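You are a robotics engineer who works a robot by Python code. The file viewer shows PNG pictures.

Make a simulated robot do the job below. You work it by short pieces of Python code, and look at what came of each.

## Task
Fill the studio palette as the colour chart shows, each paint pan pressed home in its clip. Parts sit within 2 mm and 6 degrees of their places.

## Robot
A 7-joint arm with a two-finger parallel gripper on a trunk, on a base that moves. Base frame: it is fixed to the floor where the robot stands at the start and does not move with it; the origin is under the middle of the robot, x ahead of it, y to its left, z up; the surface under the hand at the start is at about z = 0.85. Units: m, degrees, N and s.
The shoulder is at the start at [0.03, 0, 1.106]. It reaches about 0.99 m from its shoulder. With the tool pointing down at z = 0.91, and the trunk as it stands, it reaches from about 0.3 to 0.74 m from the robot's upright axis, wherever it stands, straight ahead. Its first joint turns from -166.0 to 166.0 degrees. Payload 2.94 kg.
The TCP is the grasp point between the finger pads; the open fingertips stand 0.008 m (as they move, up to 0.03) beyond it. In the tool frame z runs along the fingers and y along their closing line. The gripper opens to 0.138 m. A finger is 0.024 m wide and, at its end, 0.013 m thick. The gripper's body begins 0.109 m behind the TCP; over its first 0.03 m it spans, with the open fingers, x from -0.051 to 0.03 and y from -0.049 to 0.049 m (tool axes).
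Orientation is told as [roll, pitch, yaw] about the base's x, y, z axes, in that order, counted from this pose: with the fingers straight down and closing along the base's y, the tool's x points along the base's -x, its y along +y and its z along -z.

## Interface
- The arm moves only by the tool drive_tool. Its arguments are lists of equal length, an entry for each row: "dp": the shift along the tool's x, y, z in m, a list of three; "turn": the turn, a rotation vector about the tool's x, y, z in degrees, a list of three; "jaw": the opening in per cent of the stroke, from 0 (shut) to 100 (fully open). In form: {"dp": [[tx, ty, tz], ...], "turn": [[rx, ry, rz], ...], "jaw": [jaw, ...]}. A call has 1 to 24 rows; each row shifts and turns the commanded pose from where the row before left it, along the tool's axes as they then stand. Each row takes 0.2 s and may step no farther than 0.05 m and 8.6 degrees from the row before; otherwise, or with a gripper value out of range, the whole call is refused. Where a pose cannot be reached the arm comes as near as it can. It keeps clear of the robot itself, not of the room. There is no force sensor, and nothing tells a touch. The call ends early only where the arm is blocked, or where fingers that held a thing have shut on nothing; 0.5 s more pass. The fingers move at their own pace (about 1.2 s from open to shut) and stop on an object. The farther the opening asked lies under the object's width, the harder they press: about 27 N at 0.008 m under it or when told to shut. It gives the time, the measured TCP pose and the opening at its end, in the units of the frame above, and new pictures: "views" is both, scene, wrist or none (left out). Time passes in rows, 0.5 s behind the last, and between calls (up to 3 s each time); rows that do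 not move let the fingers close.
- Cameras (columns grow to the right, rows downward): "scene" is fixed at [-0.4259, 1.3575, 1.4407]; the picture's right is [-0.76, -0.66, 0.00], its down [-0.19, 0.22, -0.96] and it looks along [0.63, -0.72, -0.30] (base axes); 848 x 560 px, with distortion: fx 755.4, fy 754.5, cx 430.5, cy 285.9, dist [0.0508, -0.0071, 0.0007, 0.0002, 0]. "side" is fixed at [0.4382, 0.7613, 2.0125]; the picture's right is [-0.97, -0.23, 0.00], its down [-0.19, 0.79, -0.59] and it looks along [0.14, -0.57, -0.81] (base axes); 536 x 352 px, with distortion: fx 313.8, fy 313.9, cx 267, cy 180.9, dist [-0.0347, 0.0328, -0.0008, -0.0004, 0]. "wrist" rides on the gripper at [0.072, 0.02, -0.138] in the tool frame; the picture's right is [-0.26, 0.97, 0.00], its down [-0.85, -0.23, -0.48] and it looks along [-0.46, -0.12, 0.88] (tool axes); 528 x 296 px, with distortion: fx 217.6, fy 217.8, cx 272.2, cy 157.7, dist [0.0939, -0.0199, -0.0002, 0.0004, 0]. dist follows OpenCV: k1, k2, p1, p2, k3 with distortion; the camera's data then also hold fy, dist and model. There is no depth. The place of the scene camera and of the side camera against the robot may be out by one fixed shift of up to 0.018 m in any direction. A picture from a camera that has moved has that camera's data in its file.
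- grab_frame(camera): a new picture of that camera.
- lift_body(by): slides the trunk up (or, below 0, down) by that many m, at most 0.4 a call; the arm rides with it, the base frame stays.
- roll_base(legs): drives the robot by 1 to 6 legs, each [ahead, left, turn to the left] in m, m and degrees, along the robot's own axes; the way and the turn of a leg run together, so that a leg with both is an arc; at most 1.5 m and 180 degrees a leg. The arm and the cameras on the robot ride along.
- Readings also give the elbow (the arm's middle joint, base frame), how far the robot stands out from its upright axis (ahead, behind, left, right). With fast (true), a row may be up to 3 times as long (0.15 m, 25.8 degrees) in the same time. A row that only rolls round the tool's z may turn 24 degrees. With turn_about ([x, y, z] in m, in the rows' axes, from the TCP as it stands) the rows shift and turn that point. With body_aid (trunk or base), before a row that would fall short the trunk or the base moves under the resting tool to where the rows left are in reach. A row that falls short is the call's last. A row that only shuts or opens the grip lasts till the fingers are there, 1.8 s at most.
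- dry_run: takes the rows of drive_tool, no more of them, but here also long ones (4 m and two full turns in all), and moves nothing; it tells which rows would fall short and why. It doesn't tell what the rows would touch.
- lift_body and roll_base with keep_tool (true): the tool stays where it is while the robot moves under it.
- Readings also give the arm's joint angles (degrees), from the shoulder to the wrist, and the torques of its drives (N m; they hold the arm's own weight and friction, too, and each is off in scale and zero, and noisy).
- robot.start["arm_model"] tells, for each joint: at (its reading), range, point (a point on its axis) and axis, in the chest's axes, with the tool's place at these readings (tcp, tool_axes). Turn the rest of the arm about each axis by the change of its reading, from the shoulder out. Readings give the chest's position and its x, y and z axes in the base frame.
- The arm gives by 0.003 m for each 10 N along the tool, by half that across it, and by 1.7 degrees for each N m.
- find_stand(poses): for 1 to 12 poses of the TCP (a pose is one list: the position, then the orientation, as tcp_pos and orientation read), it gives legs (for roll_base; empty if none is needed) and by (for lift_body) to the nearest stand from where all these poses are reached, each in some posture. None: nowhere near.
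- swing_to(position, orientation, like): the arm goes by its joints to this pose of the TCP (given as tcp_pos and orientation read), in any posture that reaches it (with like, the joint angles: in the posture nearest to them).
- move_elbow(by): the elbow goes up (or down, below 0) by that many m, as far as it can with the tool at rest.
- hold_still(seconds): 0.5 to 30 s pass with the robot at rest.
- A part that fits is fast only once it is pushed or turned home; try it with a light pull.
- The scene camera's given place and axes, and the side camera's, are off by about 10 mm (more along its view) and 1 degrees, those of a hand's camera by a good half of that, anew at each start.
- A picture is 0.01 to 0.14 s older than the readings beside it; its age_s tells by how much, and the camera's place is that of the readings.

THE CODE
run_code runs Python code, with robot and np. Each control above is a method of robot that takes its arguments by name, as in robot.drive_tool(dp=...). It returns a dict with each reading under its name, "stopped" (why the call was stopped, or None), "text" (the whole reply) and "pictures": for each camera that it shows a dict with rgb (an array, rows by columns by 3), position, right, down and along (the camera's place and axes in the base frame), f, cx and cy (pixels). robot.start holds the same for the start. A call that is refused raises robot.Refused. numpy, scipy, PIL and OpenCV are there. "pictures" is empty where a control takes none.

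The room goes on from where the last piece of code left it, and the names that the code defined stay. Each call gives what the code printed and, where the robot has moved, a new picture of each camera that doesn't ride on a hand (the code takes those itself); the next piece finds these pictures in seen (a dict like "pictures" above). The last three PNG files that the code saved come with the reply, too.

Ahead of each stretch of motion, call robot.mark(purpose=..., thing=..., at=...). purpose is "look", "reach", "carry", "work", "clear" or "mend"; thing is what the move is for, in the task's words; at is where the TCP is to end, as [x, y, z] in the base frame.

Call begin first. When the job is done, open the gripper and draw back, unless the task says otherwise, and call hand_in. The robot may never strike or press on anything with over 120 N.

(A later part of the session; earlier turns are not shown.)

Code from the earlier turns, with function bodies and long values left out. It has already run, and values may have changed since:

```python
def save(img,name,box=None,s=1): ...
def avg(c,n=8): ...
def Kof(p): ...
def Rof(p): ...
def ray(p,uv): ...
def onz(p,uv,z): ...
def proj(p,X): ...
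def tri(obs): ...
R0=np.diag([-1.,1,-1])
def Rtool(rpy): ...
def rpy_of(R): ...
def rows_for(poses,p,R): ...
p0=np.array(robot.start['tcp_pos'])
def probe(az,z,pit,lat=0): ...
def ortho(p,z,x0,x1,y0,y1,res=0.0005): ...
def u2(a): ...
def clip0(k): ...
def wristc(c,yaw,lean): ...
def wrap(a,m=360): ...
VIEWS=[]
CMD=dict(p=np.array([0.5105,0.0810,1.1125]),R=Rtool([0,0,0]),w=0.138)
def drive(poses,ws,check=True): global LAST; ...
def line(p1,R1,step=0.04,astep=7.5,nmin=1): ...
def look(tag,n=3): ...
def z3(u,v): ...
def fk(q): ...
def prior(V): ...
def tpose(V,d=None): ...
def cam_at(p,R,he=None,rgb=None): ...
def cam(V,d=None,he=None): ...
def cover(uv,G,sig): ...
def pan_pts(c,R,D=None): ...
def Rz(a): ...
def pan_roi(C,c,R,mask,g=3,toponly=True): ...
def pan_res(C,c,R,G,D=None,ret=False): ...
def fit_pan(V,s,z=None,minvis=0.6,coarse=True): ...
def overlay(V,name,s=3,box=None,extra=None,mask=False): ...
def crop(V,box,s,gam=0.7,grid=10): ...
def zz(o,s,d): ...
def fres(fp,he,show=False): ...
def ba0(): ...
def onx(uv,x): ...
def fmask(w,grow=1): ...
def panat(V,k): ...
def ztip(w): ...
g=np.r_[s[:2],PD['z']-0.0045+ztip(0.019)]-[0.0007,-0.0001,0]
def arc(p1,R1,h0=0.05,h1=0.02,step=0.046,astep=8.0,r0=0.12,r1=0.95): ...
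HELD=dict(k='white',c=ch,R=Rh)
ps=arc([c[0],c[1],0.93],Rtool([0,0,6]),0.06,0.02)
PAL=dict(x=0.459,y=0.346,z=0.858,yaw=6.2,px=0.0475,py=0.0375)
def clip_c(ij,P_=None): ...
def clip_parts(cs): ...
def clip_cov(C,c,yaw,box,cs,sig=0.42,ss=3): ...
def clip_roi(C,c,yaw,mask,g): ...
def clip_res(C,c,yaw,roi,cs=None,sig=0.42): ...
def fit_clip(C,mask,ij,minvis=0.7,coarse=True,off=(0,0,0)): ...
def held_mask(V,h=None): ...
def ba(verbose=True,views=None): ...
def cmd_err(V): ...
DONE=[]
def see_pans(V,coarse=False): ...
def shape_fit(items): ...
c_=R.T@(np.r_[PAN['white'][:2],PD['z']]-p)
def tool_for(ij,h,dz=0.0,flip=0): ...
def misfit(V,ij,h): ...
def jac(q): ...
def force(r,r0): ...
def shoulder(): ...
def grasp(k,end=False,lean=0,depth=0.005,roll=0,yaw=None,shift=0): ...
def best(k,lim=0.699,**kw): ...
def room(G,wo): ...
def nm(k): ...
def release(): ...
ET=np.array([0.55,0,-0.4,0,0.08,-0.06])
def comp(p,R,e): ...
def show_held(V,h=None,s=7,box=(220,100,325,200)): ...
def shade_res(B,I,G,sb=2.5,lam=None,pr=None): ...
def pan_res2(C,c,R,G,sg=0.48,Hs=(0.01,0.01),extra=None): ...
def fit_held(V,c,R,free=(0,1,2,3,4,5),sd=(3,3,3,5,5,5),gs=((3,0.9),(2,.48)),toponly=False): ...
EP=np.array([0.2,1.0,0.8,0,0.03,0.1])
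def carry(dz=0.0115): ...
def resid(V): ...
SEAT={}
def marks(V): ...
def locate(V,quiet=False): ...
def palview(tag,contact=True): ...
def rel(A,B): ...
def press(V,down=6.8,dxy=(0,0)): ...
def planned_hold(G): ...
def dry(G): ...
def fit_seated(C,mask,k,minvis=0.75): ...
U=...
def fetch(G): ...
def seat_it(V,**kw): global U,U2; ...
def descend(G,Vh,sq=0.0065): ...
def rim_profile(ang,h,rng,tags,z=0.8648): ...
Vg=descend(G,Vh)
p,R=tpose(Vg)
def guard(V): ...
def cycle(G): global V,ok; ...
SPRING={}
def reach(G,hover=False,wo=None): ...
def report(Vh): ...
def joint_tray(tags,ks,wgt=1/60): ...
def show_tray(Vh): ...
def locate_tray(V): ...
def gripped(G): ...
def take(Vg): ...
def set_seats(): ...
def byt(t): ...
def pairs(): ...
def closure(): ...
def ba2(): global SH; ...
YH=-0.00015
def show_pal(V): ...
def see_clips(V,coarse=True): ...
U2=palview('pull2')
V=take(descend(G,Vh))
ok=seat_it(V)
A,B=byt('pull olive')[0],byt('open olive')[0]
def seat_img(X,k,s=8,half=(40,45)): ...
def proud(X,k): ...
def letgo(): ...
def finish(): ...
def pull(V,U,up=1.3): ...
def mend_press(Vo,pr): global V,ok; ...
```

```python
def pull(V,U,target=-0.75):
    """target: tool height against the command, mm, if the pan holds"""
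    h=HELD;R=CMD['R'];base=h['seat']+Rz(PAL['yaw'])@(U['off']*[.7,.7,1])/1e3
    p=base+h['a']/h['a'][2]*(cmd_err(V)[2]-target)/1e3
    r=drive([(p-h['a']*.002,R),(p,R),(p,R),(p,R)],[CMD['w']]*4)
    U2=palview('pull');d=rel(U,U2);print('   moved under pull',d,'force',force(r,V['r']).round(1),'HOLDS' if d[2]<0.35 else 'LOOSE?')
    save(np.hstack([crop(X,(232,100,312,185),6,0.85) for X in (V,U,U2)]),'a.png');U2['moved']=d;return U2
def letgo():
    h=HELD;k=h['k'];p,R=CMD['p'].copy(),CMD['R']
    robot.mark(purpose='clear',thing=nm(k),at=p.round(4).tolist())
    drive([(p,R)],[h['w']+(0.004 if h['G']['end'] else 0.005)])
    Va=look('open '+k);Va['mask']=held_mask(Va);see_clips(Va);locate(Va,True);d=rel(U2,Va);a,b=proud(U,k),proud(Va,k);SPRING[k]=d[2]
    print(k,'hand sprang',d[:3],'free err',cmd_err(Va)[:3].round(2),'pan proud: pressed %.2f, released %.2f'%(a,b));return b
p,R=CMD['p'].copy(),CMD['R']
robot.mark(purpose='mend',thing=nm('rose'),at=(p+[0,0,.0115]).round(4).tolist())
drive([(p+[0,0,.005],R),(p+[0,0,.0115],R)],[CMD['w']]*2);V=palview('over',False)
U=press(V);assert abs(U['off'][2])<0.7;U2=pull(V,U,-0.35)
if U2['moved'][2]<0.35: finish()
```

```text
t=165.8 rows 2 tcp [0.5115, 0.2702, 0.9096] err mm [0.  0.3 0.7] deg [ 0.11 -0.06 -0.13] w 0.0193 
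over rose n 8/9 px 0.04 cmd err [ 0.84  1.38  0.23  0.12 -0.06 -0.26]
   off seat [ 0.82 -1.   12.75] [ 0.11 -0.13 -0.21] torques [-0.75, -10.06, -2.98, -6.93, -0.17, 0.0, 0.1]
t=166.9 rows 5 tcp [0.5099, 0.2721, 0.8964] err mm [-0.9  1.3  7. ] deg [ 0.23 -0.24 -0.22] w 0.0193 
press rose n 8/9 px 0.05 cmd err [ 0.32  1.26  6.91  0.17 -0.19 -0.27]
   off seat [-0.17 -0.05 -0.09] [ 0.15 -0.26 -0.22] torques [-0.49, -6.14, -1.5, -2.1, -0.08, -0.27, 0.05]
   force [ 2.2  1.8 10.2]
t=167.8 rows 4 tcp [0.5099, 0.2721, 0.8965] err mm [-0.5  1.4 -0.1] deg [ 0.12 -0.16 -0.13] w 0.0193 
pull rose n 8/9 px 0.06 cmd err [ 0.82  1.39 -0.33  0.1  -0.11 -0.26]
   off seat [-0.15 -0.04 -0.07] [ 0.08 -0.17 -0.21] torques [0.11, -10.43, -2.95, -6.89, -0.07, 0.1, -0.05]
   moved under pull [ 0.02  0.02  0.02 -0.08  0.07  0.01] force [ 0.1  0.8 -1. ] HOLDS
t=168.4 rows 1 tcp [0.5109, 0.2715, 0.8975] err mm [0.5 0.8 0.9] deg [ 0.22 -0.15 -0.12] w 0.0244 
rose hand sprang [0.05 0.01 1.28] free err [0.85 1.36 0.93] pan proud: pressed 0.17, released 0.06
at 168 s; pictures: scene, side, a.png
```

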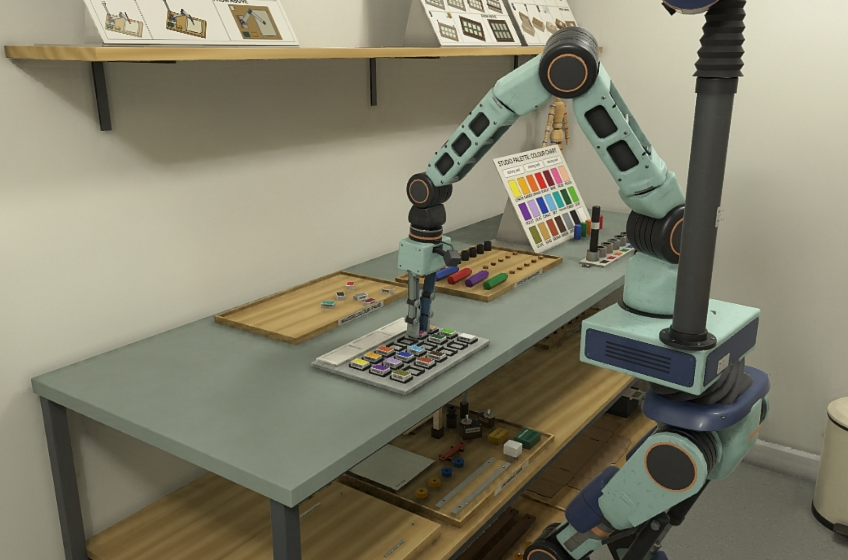

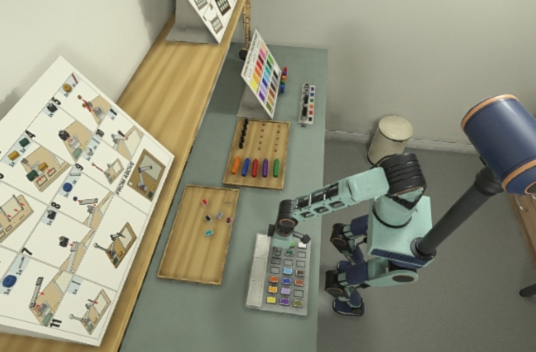

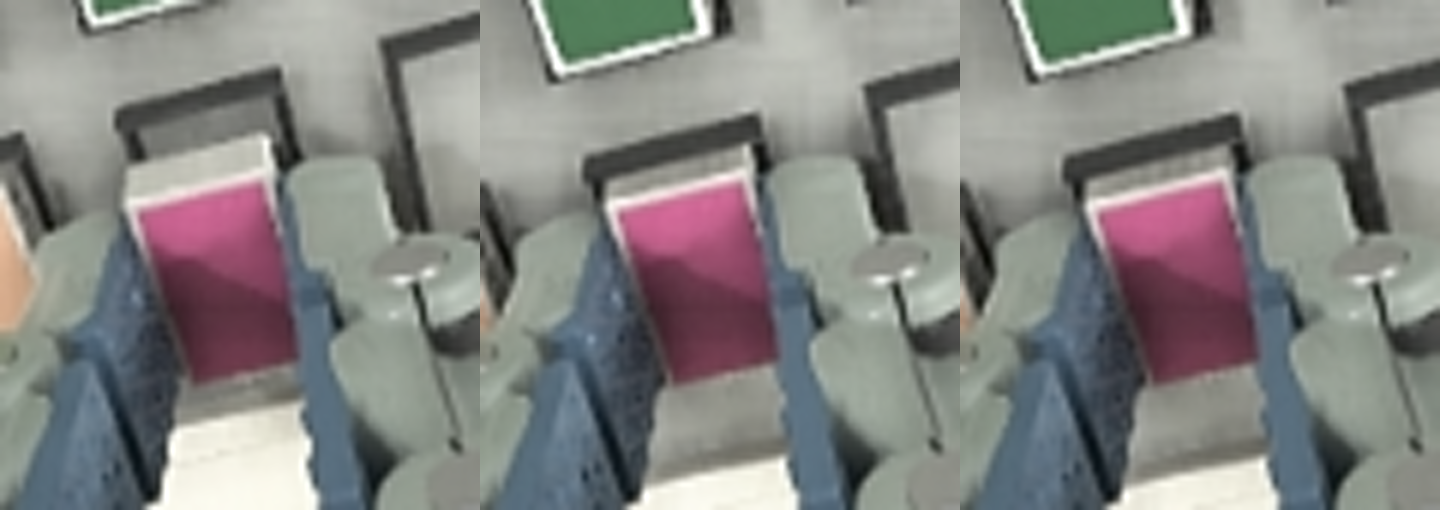

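```python
pull.__defaults__=(-0.5,)
DONE.remove('olive')
R=Rtool([0,0,PAL['yaw']]);g=SEAT['olive']+[0,0,.001-.005+ztip(.019)]
robot.mark(purpose='mend',thing=nm('olive'),at=g.round(4).tolist())
p,R=comp(g,R,np.array([0.9,2,0.1,0,0,-.1]));p0=CMD['p'].copy();CMD['p']=p0+[0,0,.012];pre=[(CMD['p'].copy(),CMD['R'])]
ps=pre+arc(p+[0,0,.012],R,0.02,0.02)+[(p+[0,0,.004],R),(p,R),(p,R)];CMD['p']=p0
drive(ps,[CMD['w']]*(len(ps)-1)+[0.0125])
Vg=look('regrip olive');Vg['mask']=held_mask(Vg,dict(c=np.array([0,0,.024]),R=R0));see_clips(Vg);locate(Vg);print('proud',proud(Vg,'olive'))
p,R=tpose(Vg);c_=R.T@(SEAT['olive']+[0,0,.001]-p);print(c_*1e3,fit_held(Vg,c_,R0,free=(0,1,5),gs=((1,.8),(0,.48)),toponly=True)[1:])
save(seat_img(Vg,'olive'),'a.png')
```

```text
t=171.8 rows 11 tcp [0.4002, 0.4466, 0.8969] err mm [ 0.6  1.6 -0.3] deg [-0.1  -0.01  0.21] w 0.0191 
regrip olive n 12/12 px 0.04 cmd err [ 1.32  2.57 -0.24 -0.09  0.07  0.1 ]
proud 0.33254316972354964
[ 0.44602746 -0.48888936 23.65177253] (array([-0.1876683 ,  0.45458224,  0.        ,  0.        ,  0.        , -0.14454401]), np.float64(6.622575337168242))
at 172 s; pictures: scene, side, a.png
```

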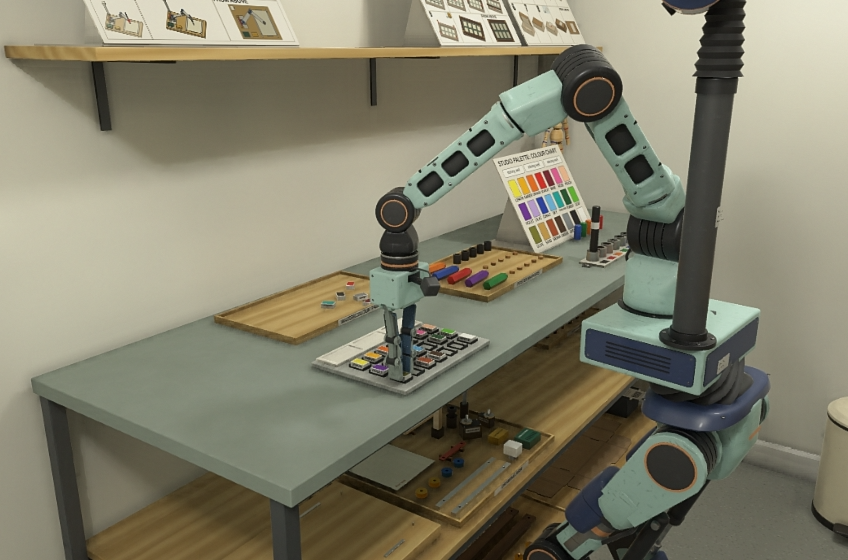

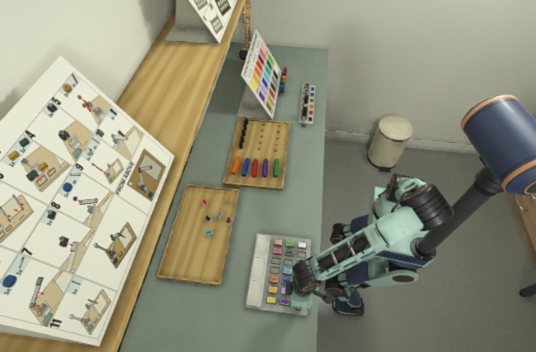

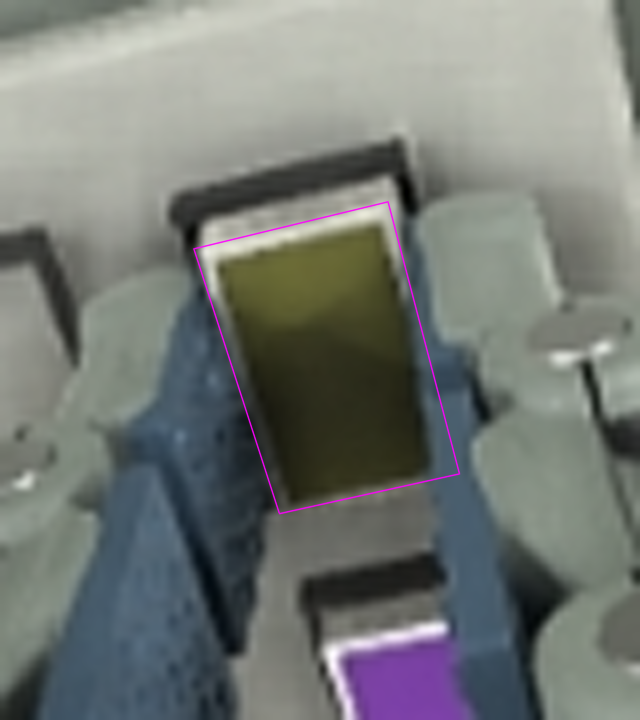

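```python
c_[1]=YH;c_[0]+=0.0001
HELD.update(k='olive',c=c_,R=R0.copy(),w=0.019,G=dict(end=False),flip=0)
p,R=CMD['p'].copy(),CMD['R']
robot.mark(purpose='mend',thing=nm('olive'),at=(p+[0,0,.012]).round(4).tolist())
drive([(p+[0,0,.005],R),(p+[0,0,.012],R)],[CMD['w']]*2);V=palview('over',False)
print('in hand now',*[np.round(x,2) for x in fit_held(V,HELD['c'],HELD['R'],free=(0,1,5),gs=((1,.8),(0,.48)))[1:]]);save(show_held(V),'b.png')
U=press(V);assert abs(U['off'][2])<0.9;U2=pull(V,U)
if U2['moved'][2]<0.35: finish()
```

```text
t=172.6 rows 2 tcp [0.4003, 0.4453, 0.9097] err mm [0.7 0.3 0.5] deg [-0.1  -0.01  0.11] w 0.0191 
over olive n 12/12 px 0.05 cmd err [ 1.56  1.84  0.2  -0.06  0.06  0.05]
   off seat [ 0.07 -0.39 13.44] [-0.05  0.07  0.15] torques [-0.4, -11.3, -3.18, -7.17, -0.03, 0.21, 0.02]
in hand now [-0.03  0.41  0.    0.    0.   -0.74] 9.2
t=173.7 rows 5 tcp [0.4001, 0.4462, 0.8959] err mm [0.6 0.8 7. ] deg [ 0.01 -0.1   0.11] w 0.0191 
press olive n 12/12 px 0.04 cmd err [1.56 1.72 6.84 0.03 0.02 0.08]
   off seat [ 0.01 -0.09 -0.16] [0.03 0.02 0.18] torques [-1.24, -8.0, -1.18, -4.07, 0.43, -0.49, 0.03]
   force [ 1.4 -0.3  8.7]
t=174.6 rows 4 tcp [0.4002, 0.4462, 0.8959] err mm [ 0.7  0.9 -0.4] deg [0.   0.   0.21] w 0.0191 
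pull olive n 12/12 px 0.03 cmd err [ 1.56  1.8  -0.5  -0.06  0.07  0.12]
   off seat [ 0.01 -0.11 -0.16] [-0.05  0.08  0.22] torques [-0.29, -12.21, -3.72, -7.41, 0.0, 0.17, 0.02]
   moved under pull [ 0.01 -0.03 -0.02 -0.09  0.05  0.04] force [-0.   0.5 -2.3] HOLDS
t=175.2 rows 1 tcp [0.4003, 0.446, 0.8964] err mm [0.8 0.7 0.1] deg [0.   0.   0.21] w 0.0244 
olive hand sprang [0.14 0.05 1.29] free err [1.61 1.91 0.91] pan proud: pressed -0.15, released -0.22
at 175 s; pictures: scene, side, b.png, a.png
```

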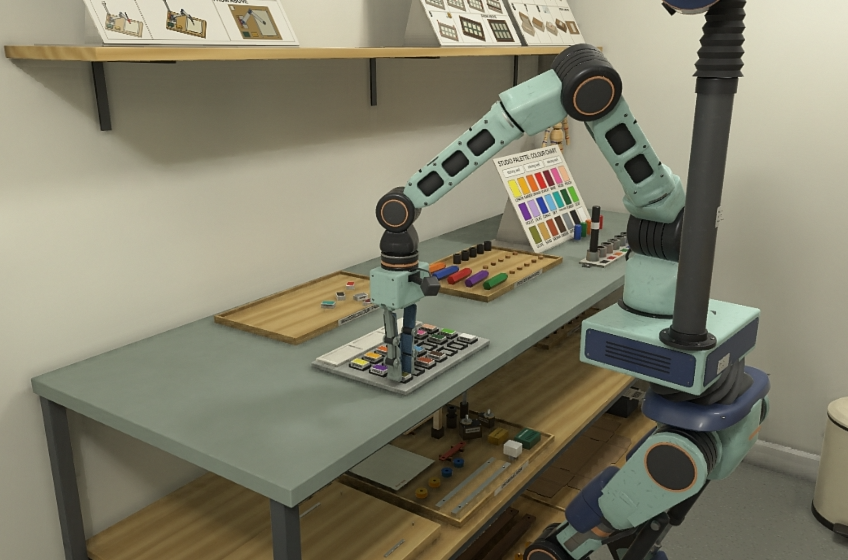

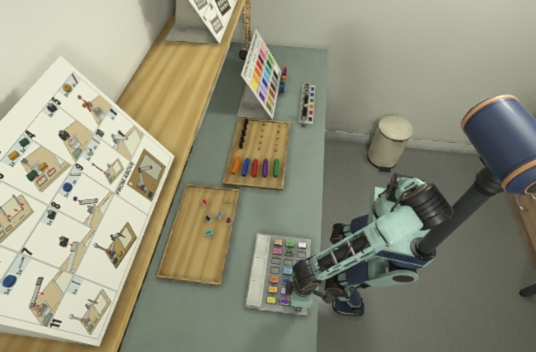

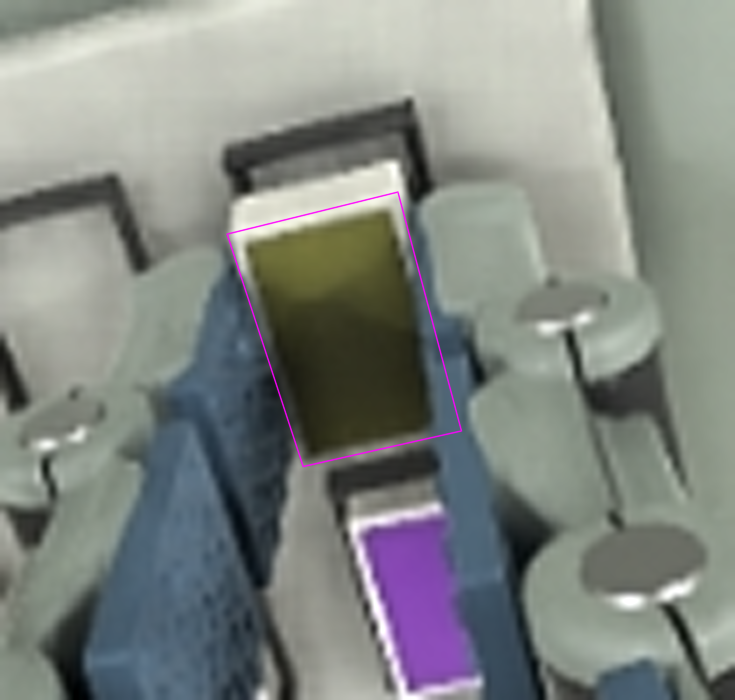

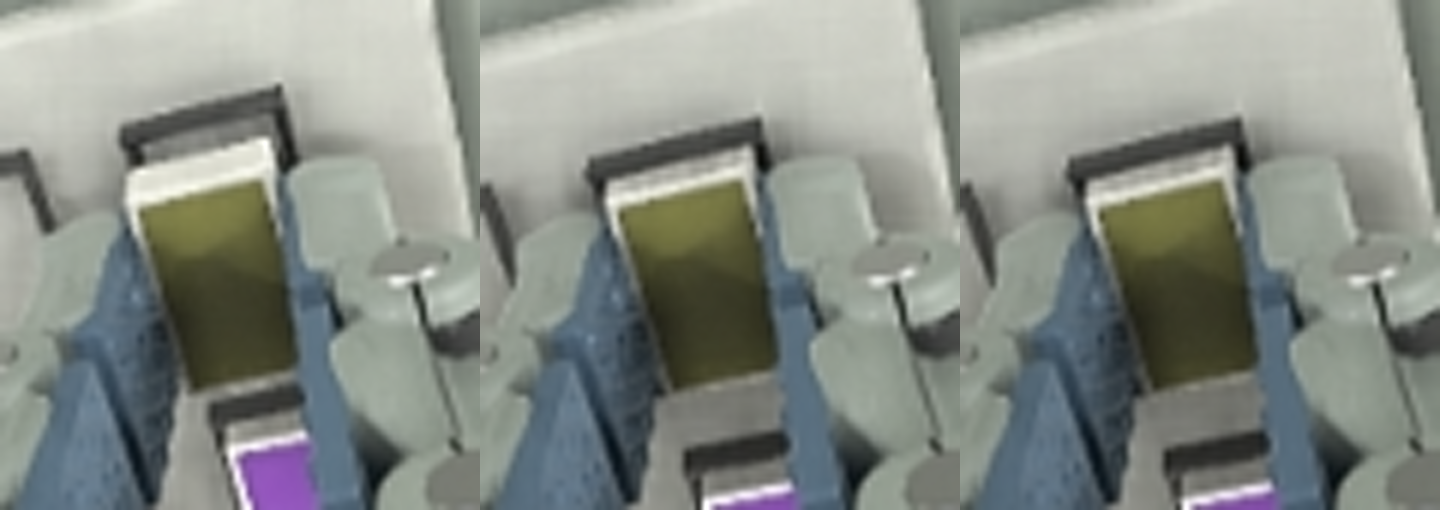

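```python
ET[:]=[0.2,1.2,-0.1,0.05,0.03,-0.05];EP[:]=[0.6,1.7,-0.2,0,0,-0.1]
def whole(G):
    pull.__defaults__=(-0.85 if G['lean']>15 else -0.55,)
    cycle(G)
    if ok: finish()
whole(best('red',lim=.701,depth=.0053))
```

```text
red yaw -47.5 lean 22 rim 56.3 pan 57.3 sand
t=180.2 rows 19 tcp [0.8602, 0.1269, 0.8951] err mm [-0.1  1.1  0.4] deg [-0.06  0.3  -0.23] w 0.0193 
grip red ['sand', 'grey', 'black'] cmd err [-0.02  0.22  0.64 -0.02  0.13 -0.14]
pan before closing, tool frame [ 7.41  0.88 25.93] depth 4.6
lean 21.98 held [ 7.15 -0.17 26.03] fit shift [ 0.28 -0.17  0.    0.    0.   -0.15] rms 8.1
[-25.4, 77.2, -53.8, 32.0, 35.1, 69.2, 51.7]
t=183.0 rows 12 tcp [0.502, 0.3456, 0.9085] err mm [ 0.4  1.6 -1.4] deg [-0.11  0.17 -0.07] w 0.0193 
over red n 12/12 px 0.03 cmd err [ 1.21  1.42  0.5  -0.19  0.26 -0.15]
off seat [ 0.45 -0.42 11.24] [-0.16  0.28 -0.05] q [-84.1, 31.9, -47.7, 120.1, 26.7, 21.5, 15.2]
in hand now [-0.   -0.08  0.    0.    0.   -0.02] 9.66
t=184.0 rows 5 tcp [0.5021, 0.3454, 0.8981] err mm [-0.2  0.9  5.8] deg [ 0.08  0.09 -0.19] w 0.0193 
press red n 12/12 px 0.07 cmd err [ 0.35  1.11  6.29  0.07  0.09 -0.24]
   off seat [ 0.39 -0.11 -0.52] [ 0.08  0.08 -0.14] torques [0.09, -6.11, -1.1, -3.94, 0.37, -0.52, 0.05]
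   force [-1.7 -1.2 11.7]
t=184.9 rows 4 tcp [0.5022, 0.3454, 0.8981] err mm [ 1.   1.1 -1.4] deg [ 0.08  0.09 -0.19] w 0.0193 
pull red n 12/12 px 0.06 cmd err [ 1.49  1.33 -0.84  0.03  0.09 -0.29]
   off seat [ 0.38 -0.11 -0.5 ] [ 0.04  0.09 -0.19] torques [0.01, -9.92, -3.48, -6.99, -0.11, -0.93, -0.07]
   moved under pull [-0.01  0.    0.02 -0.04 -0.   -0.05] force [-0.7 -0.4 -0.4] HOLDS
t=185.5 rows 1 tcp [0.5023, 0.345, 0.8991] err mm [ 1.1  0.7 -0.4] deg [ 0.08  0.09 -0.19] w 0.0244 
red hand sprang [ 0.24 -0.    1.34] free err [1.68 1.31 0.52] pan proud: pressed 0.05, released -0.01
at 186 s; pictures: scene, side, b.png, a.png
```

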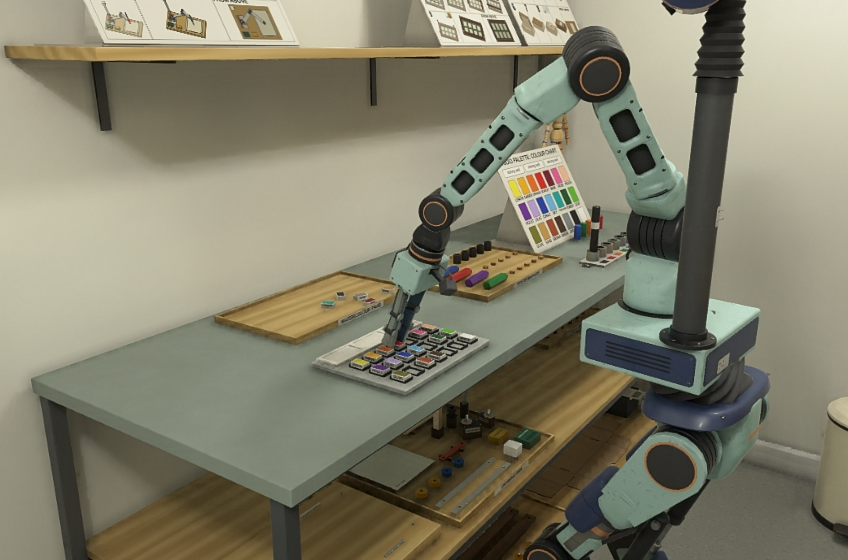

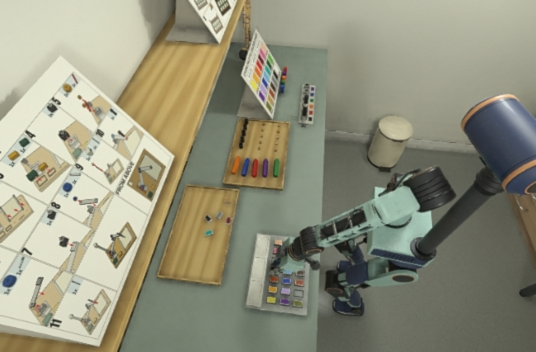

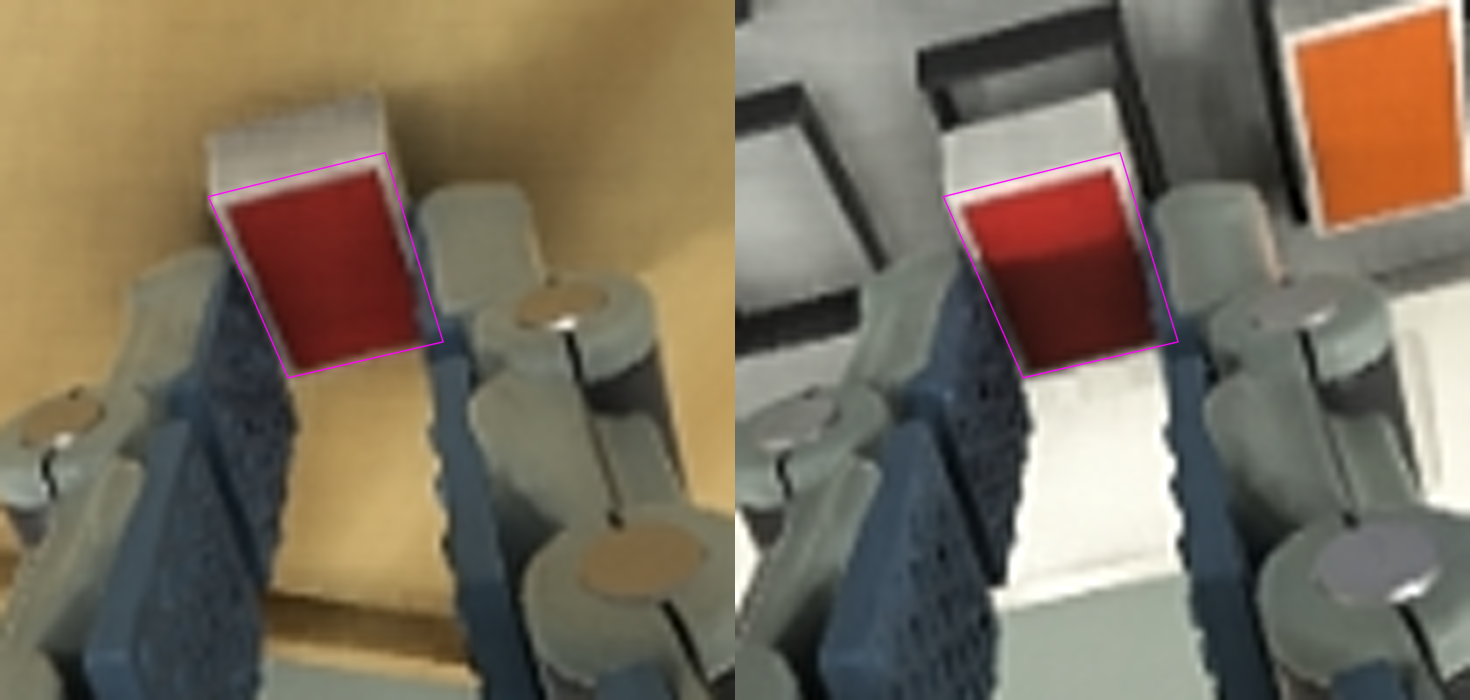

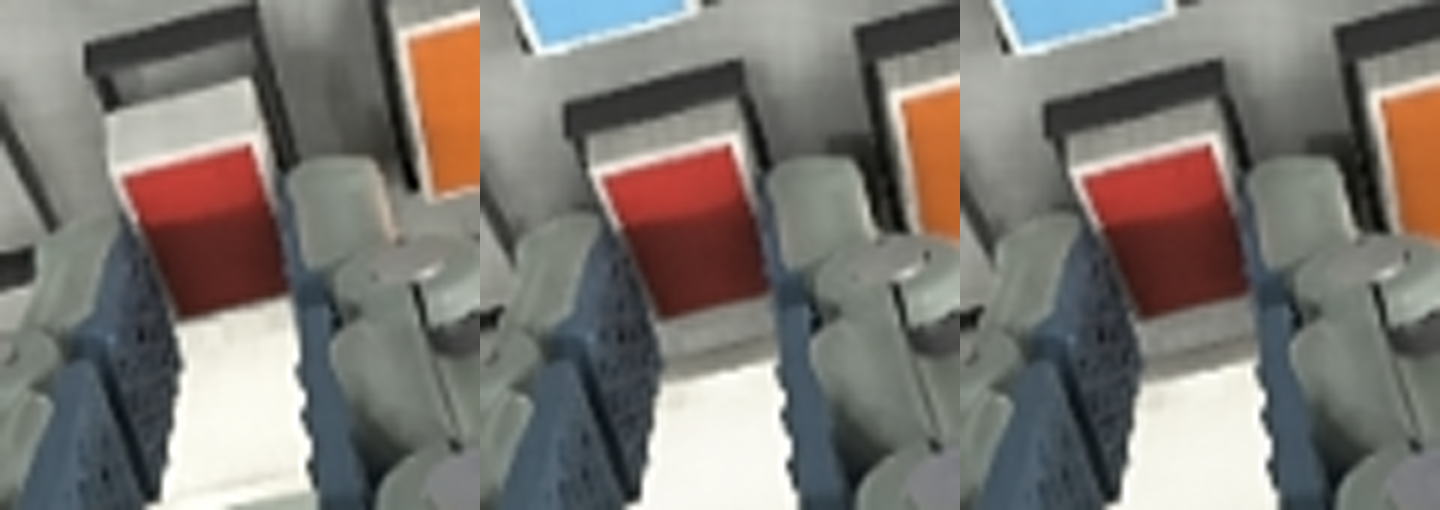

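```python
whole(best('turquoise',lim=.700,depth=.0052))
X,e=tri([(cam(byt('over white clip')[0]),z3(826,690)),(cam(VIEWS[1]),z3(1068,283)),(cam(byt('over lemon')[0]),z3(100,682))]);print('well corner',Rz(PAL['yaw']).T@(X-clip_c((0,6))),e)
G=grasp('wine',end=True,depth=.0035,shift=.003);print(G['reach'],room(G,.04),dry(G))
```

```text
turquoise yaw 32.0 lean 5 rim 60.0 pan 20.0 black
t=189.5 rows 14 tcp [0.7962, 0.2568, 0.8931] err mm [ 0.7  0.9 -0.3] deg [-0.14  0.15 -0.05] w 0.0192 
grip turquoise ['sand', 'grey', 'wine', 'black'] cmd err [ 0.65  0.89  0.23 -0.03  0.16  0.03]
pan before closing, tool frame [ 0.99  0.5  25.06] depth 4.8
lean 4.85 held [ 1.04 -0.13 25.06] fit shift [-0.04 -0.13  0.    0.    0.   -0.66] rms 7.0
[-24.6, 70.0, -28.5, 34.9, 29.1, 74.5, -24.1]
t=191.9 rows 10 tcp [0.4599, 0.3029, 0.9082] err mm [-0.6  0.3  0.1] deg [ 0.18  0.17 -0.07] w 0.0192 
over turquoise n 11/13 px 0.08 cmd err [ 0.95  1.15  0.82  0.03  0.15 -0.21]
off seat [ 0.23 -0.56 11.57] [ 0.05  0.15 -0.11] q [-72.5, 27.6, -41.7, 118.7, 25.9, 38.6, 8.7]
in hand now [-0.07  0.28  0.    0.    0.   -1.06] 9.75
t=193.0 rows 5 tcp [0.4609, 0.3038, 0.8969] err mm [0.4 0.6 7.1] deg [ 0.19  0.07 -0.07] w 0.0192 
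press turquoise n 11/12 px 0.10 cmd err [ 0.84  1.02  7.26  0.02  0.1  -0.2 ]
   off seat [ 0.19 -0.13 -0.34] [ 0.03  0.1  -0.1 ] torques [-0.86, -6.5, -1.17, -3.69, 0.25, -0.89, 0.03]
   force [ 1.  -0.2  7. ]
t=193.9 rows 4 tcp [0.4609, 0.3039, 0.8969] err mm [ 0.6  0.8 -0.7] deg [ 0.19  0.07 -0.07] w 0.0192 
pull turquoise n 11/12 px 0.09 cmd err [ 1.03  1.15 -0.55  0.02  0.1  -0.2 ]
   off seat [ 0.17 -0.11 -0.34] [ 0.03  0.1  -0.1 ] torques [-0.02, -10.01, -2.59, -6.71, -0.05, -0.1, 0.0]
   moved under pull [-0.01  0.02 -0.01  0.01 -0.01  0.  ] force [ 1.   0.8 -4.2] HOLDS
t=194.5 rows 1 tcp [0.4609, 0.3035, 0.8981] err mm [0.6 0.4 0.5] deg [ 0.09  0.06 -0.07] w 0.0243 
turquoise hand sprang [ 0.14 -0.01  1.23] free err [1.15 1.14 0.67] pan proud: pressed 0.07, released -0.02
well corner [ 0.03412449 -0.02482085  0.00557187] [array([0.5, 0.9]), array([-0.3,  0.1]), array([-0.1, -1.1])]
0.6473169394504298 rim 3.2 pan 14.0 grey every row is in reach | wrist 0.483
at 195 s; pictures: scene, side, b.png, a.png
```

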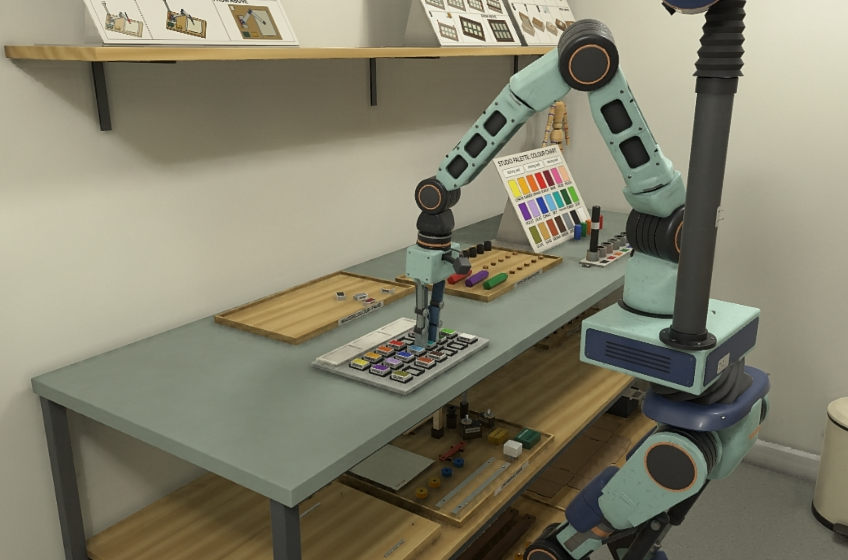

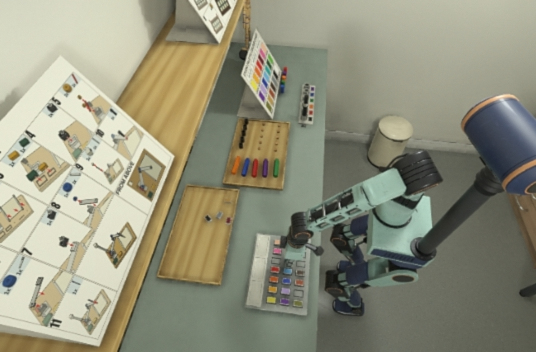

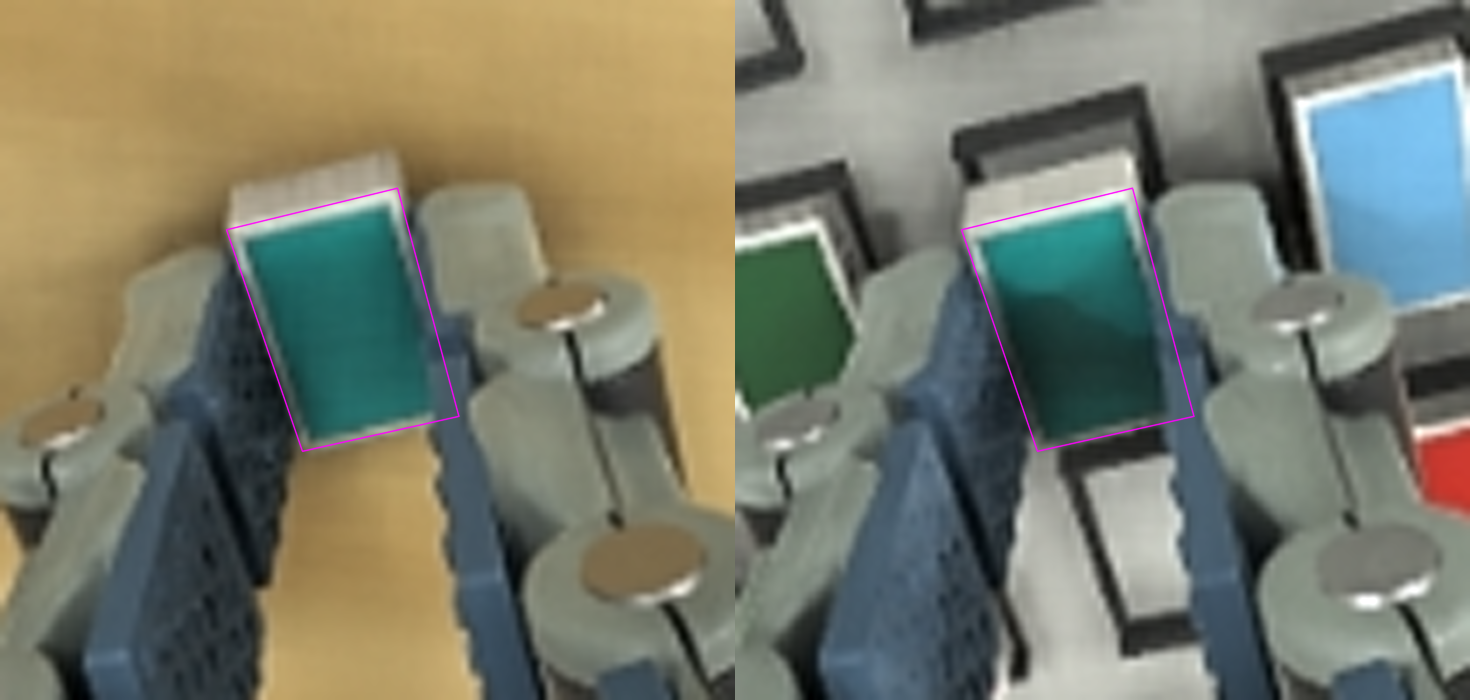

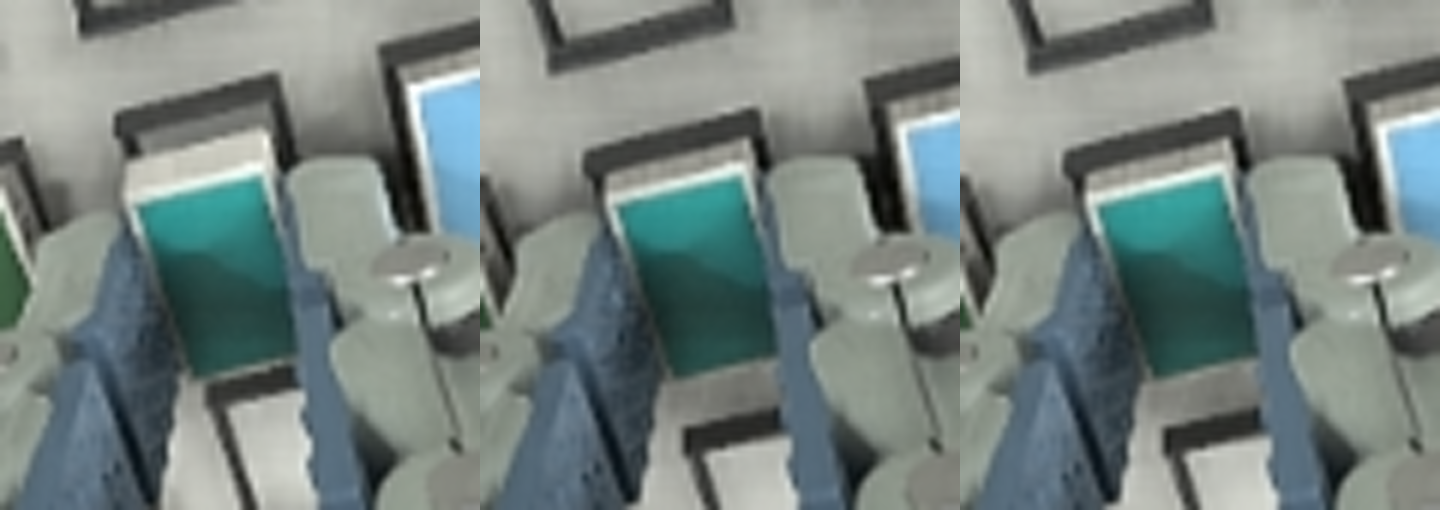

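```python
ET[:]=[0.4,0.8,0.1,0,0.1,-0.03];EP[:]=[0.7,1.4,0.3,0,0.1,-0.1]
whole(grasp('wine',end=True,depth=.0033,shift=.0025))
```

```text
wine yaw 7.7 lean 0 rim 2.7 pan 14.5 grey
t=198.6 rows 14 tcp [0.7386, 0.1874, 0.8948] err mm [0.5 2.  0.1] deg [ 0.21  0.03 -0.04] w 0.0299 
grip wine ['sand', 'grey', 'black'] cmd err [ 0.37  0.83  0.15  0.14 -0.04 -0.01]
pan before closing, tool frame [ 2.55 -0.09 26.31] depth 3.3
lean 0.16 held [ 2.62  0.12 26.31] fit shift [-0.12 -0.07  0.    0.    0.   -0.03] rms 14.2
[-29.3, 59.1, -35.3, 61.1, 32.3, 68.5, -11.3]
t=201.8 rows 14 tcp [0.5079, 0.3102, 0.9076] err mm [ 0.1  0.1 -1.3] deg [ 0.03  0.2  -0.1 ] w 0.0299 
over wine n 11/15 px 0.06 cmd err [ 0.76  0.75  0.48  0.08  0.37 -0.17]
off seat [-0.13 -0.6  10.73] [ 0.1   0.26 -0.07] q [-48.2, 30.4, -19.0, 105.9, 13.7, 45.9, -73.7]
in hand now [-0.32 -0.02  0.    0.    0.    0.05] 11.54
t=202.9 rows 5 tcp [0.5089, 0.3112, 0.8983] err mm [1.  0.5 7. ] deg [-0.07  0.19 -0.1 ] w 0.0299 
press wine n 10/15 px 0.07 cmd err [ 0.86  0.71  7.22  0.06  0.33 -0.23]
   off seat [ 0.12 -0.05 -0.06] [ 0.09  0.22 -0.13] torques [0.07, -6.34, -0.33, -4.13, 0.38, -1.51, -0.05]
   force [-1.7 -1.2 13.5]
t=203.8 rows 4 tcp [0.5089, 0.3112, 0.8983] err mm [ 0.9  0.5 -0.8] deg [-0.08  0.29 -0.1 ] w 0.0299 
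pull wine n 11/15 px 0.10 cmd err [ 0.77  0.77 -0.5   0.03  0.31 -0.24]
   off seat [ 0.12 -0.05 -0.02] [ 0.05  0.2  -0.14] torques [-0.7, -12.73, -0.84, -8.96, 0.32, -0.62, 0.02]
   moved under pull [-0.    0.    0.02 -0.01  0.06  0.01] force [-1.6 -2.5 -0.8] HOLDS
t=204.4 rows 1 tcp [0.5089, 0.3125, 0.9] err mm [0.9 1.8 0.9] deg [-0.07  0.19 -0.1 ] w 0.0342 
wine hand sprang [0.18 1.82 1.16] free err [0.89 2.57 1.  ] pan proud: pressed -0.22, released 0.06
at 204 s; pictures: scene, side, b.png, a.png
```

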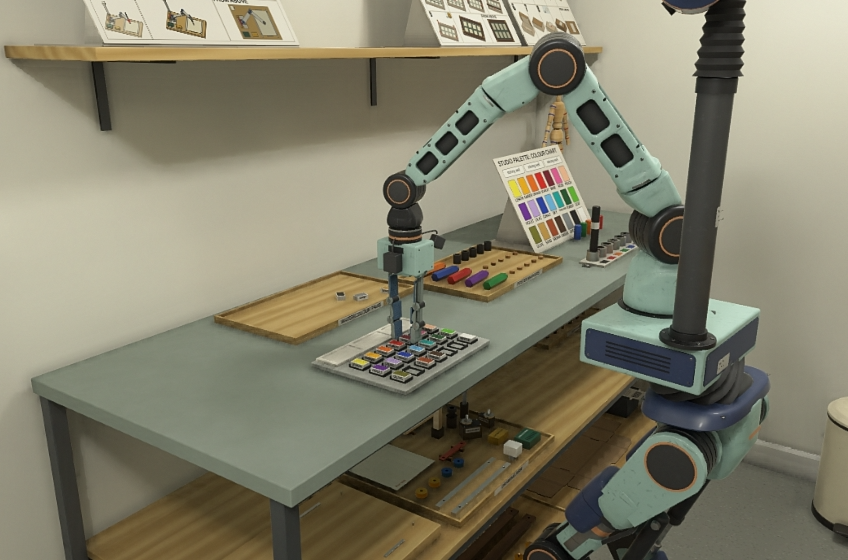

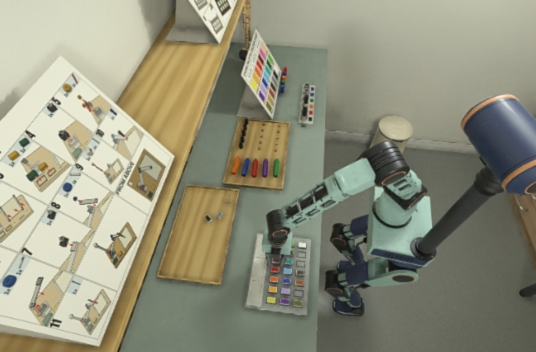

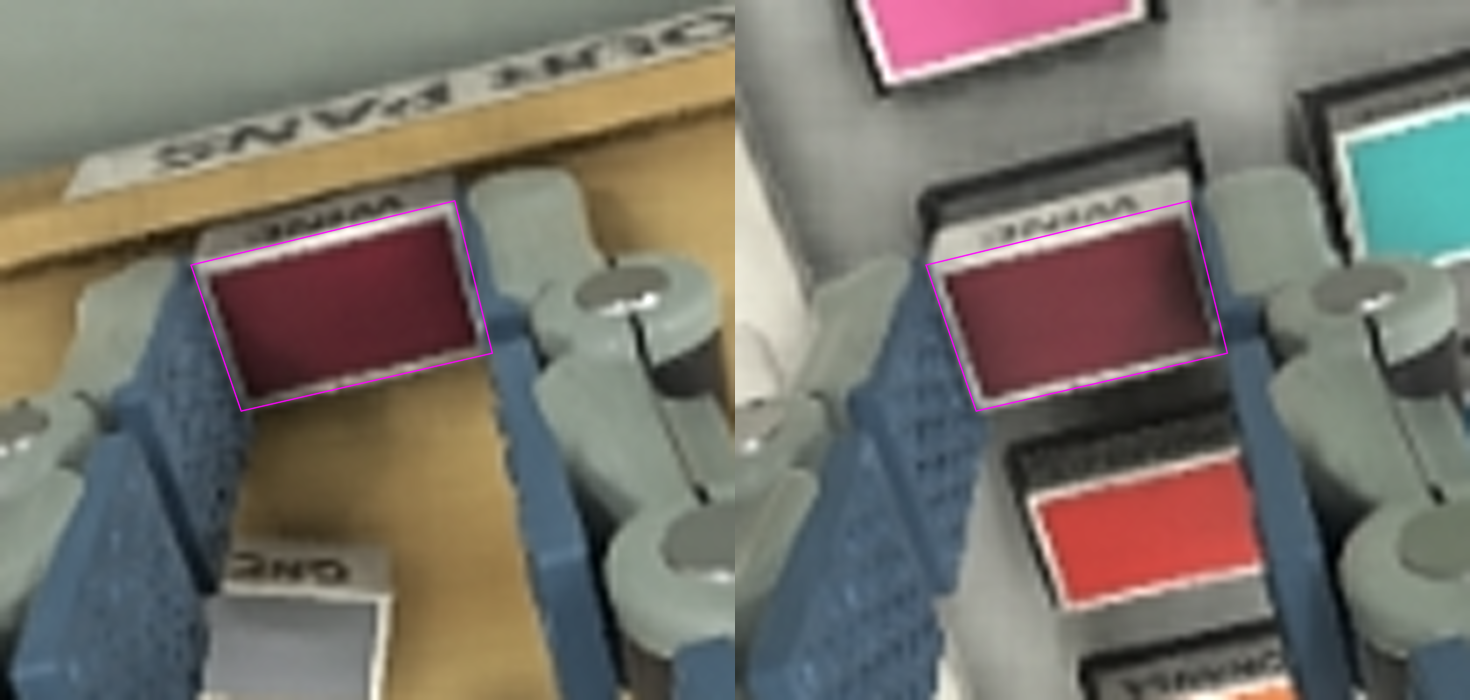

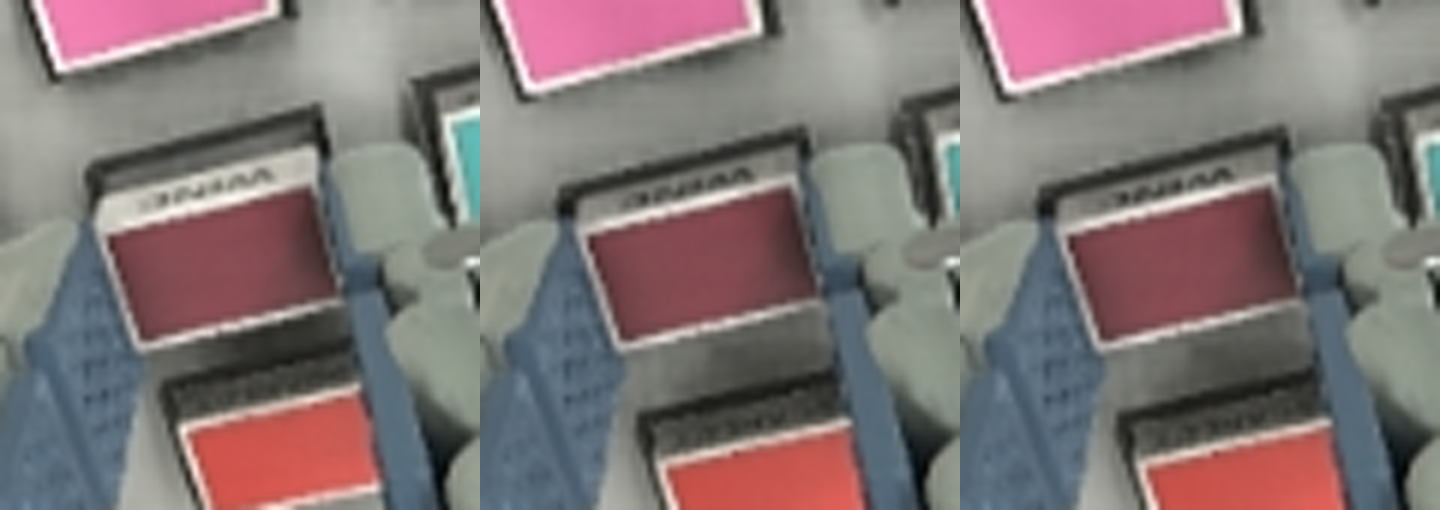

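```python
G=best('grey',lim=.700,depth=.005);print(room(G,.029));assert float(room(G,.029).split()[3])>4
whole(G)
```

```text
rim 26.1 pan 13.2 black
grey yaw 79.0 lean 0 rim 26.1 pan 13.2 black
t=208.5 rows 14 tcp [0.7817, 0.1717, 0.8926] err mm [0.7 2.4 0.1] deg [-0.2   0.14 -0.16] w 0.0193 
grip grey ['sand'] cmd err [ 0.87  1.4   0.47 -0.12  0.07 -0.06]
pan before closing, tool frame [ 0.63  0.36 24.36] depth 4.6
lean -0.11 held [-0.1  -0.03 24.36] fit shift [ 0.73 -0.03  0.    0.    0.   -0.39] rms 6.1
[-17.5, 65.2, -20.1, 42.9, 18.7, 74.2, -75.4]
t=211.5 rows 13 tcp [0.4149, 0.2991, 0.9071] err mm [-0.1  0.8  0.2] deg [-0.2   0.07 -0.  ] w 0.0193 
over grey n 11/11 px 0.08 cmd err [ 1.29  1.65  0.69 -0.22  0.16 -0.13]
off seat [ 0.57  0.1  10.94] [-0.21  0.08 -0.03] q [-75.2, 25.0, -41.7, 122.2, 25.0, 41.6, 10.9]
in hand now [ 0.35  0.3   0.    0.    0.   -0.74] 9.13
t=212.6 rows 5 tcp [0.4154, 0.299, 0.8971] err mm [0.9 0.8 7.9] deg [-0.21  0.17 -0.  ] w 0.0193 
press grey n 9/10 px 0.02 cmd err [ 1.22  1.57  6.85 -0.08  0.24 -0.09]
   off seat [-0.1  -0.01 -0.63] [-0.06  0.14  0.01] torques [-0.11, -4.94, -0.87, -3.55, 0.24, -1.27, -0.03]
   force [-2.6 -1.7 14.3]
t=213.5 rows 4 tcp [0.4154, 0.299, 0.8972] err mm [1.  0.8 0.6] deg [-0.21  0.17  0.1 ] w 0.0193 
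pull grey n 9/10 px 0.02 cmd err [ 1.27  1.59 -0.55 -0.12  0.18 -0.05]
   off seat [-0.1  -0.03 -0.64] [-0.11  0.09  0.05] torques [-0.1, -9.2, -2.28, -6.53, 0.03, 0.15, -0.01]
   moved under pull [-0.02 -0.    0.01 -0.05 -0.06  0.03] force [-1.  -0.5 -1. ] HOLDS
t=214.3 rows 1 tcp [0.416, 0.2984, 0.8968] err mm [1.6 0.2 0.2] deg [-0.21  0.17  0.1 ] w 0.0245 
grey hand sprang [0.03 0.08 1.17] free err [1.26 1.69 0.65] pan proud: pressed 0.08, released -0.08
at 214 s; pictures: scene, side, b.png, a.png
```

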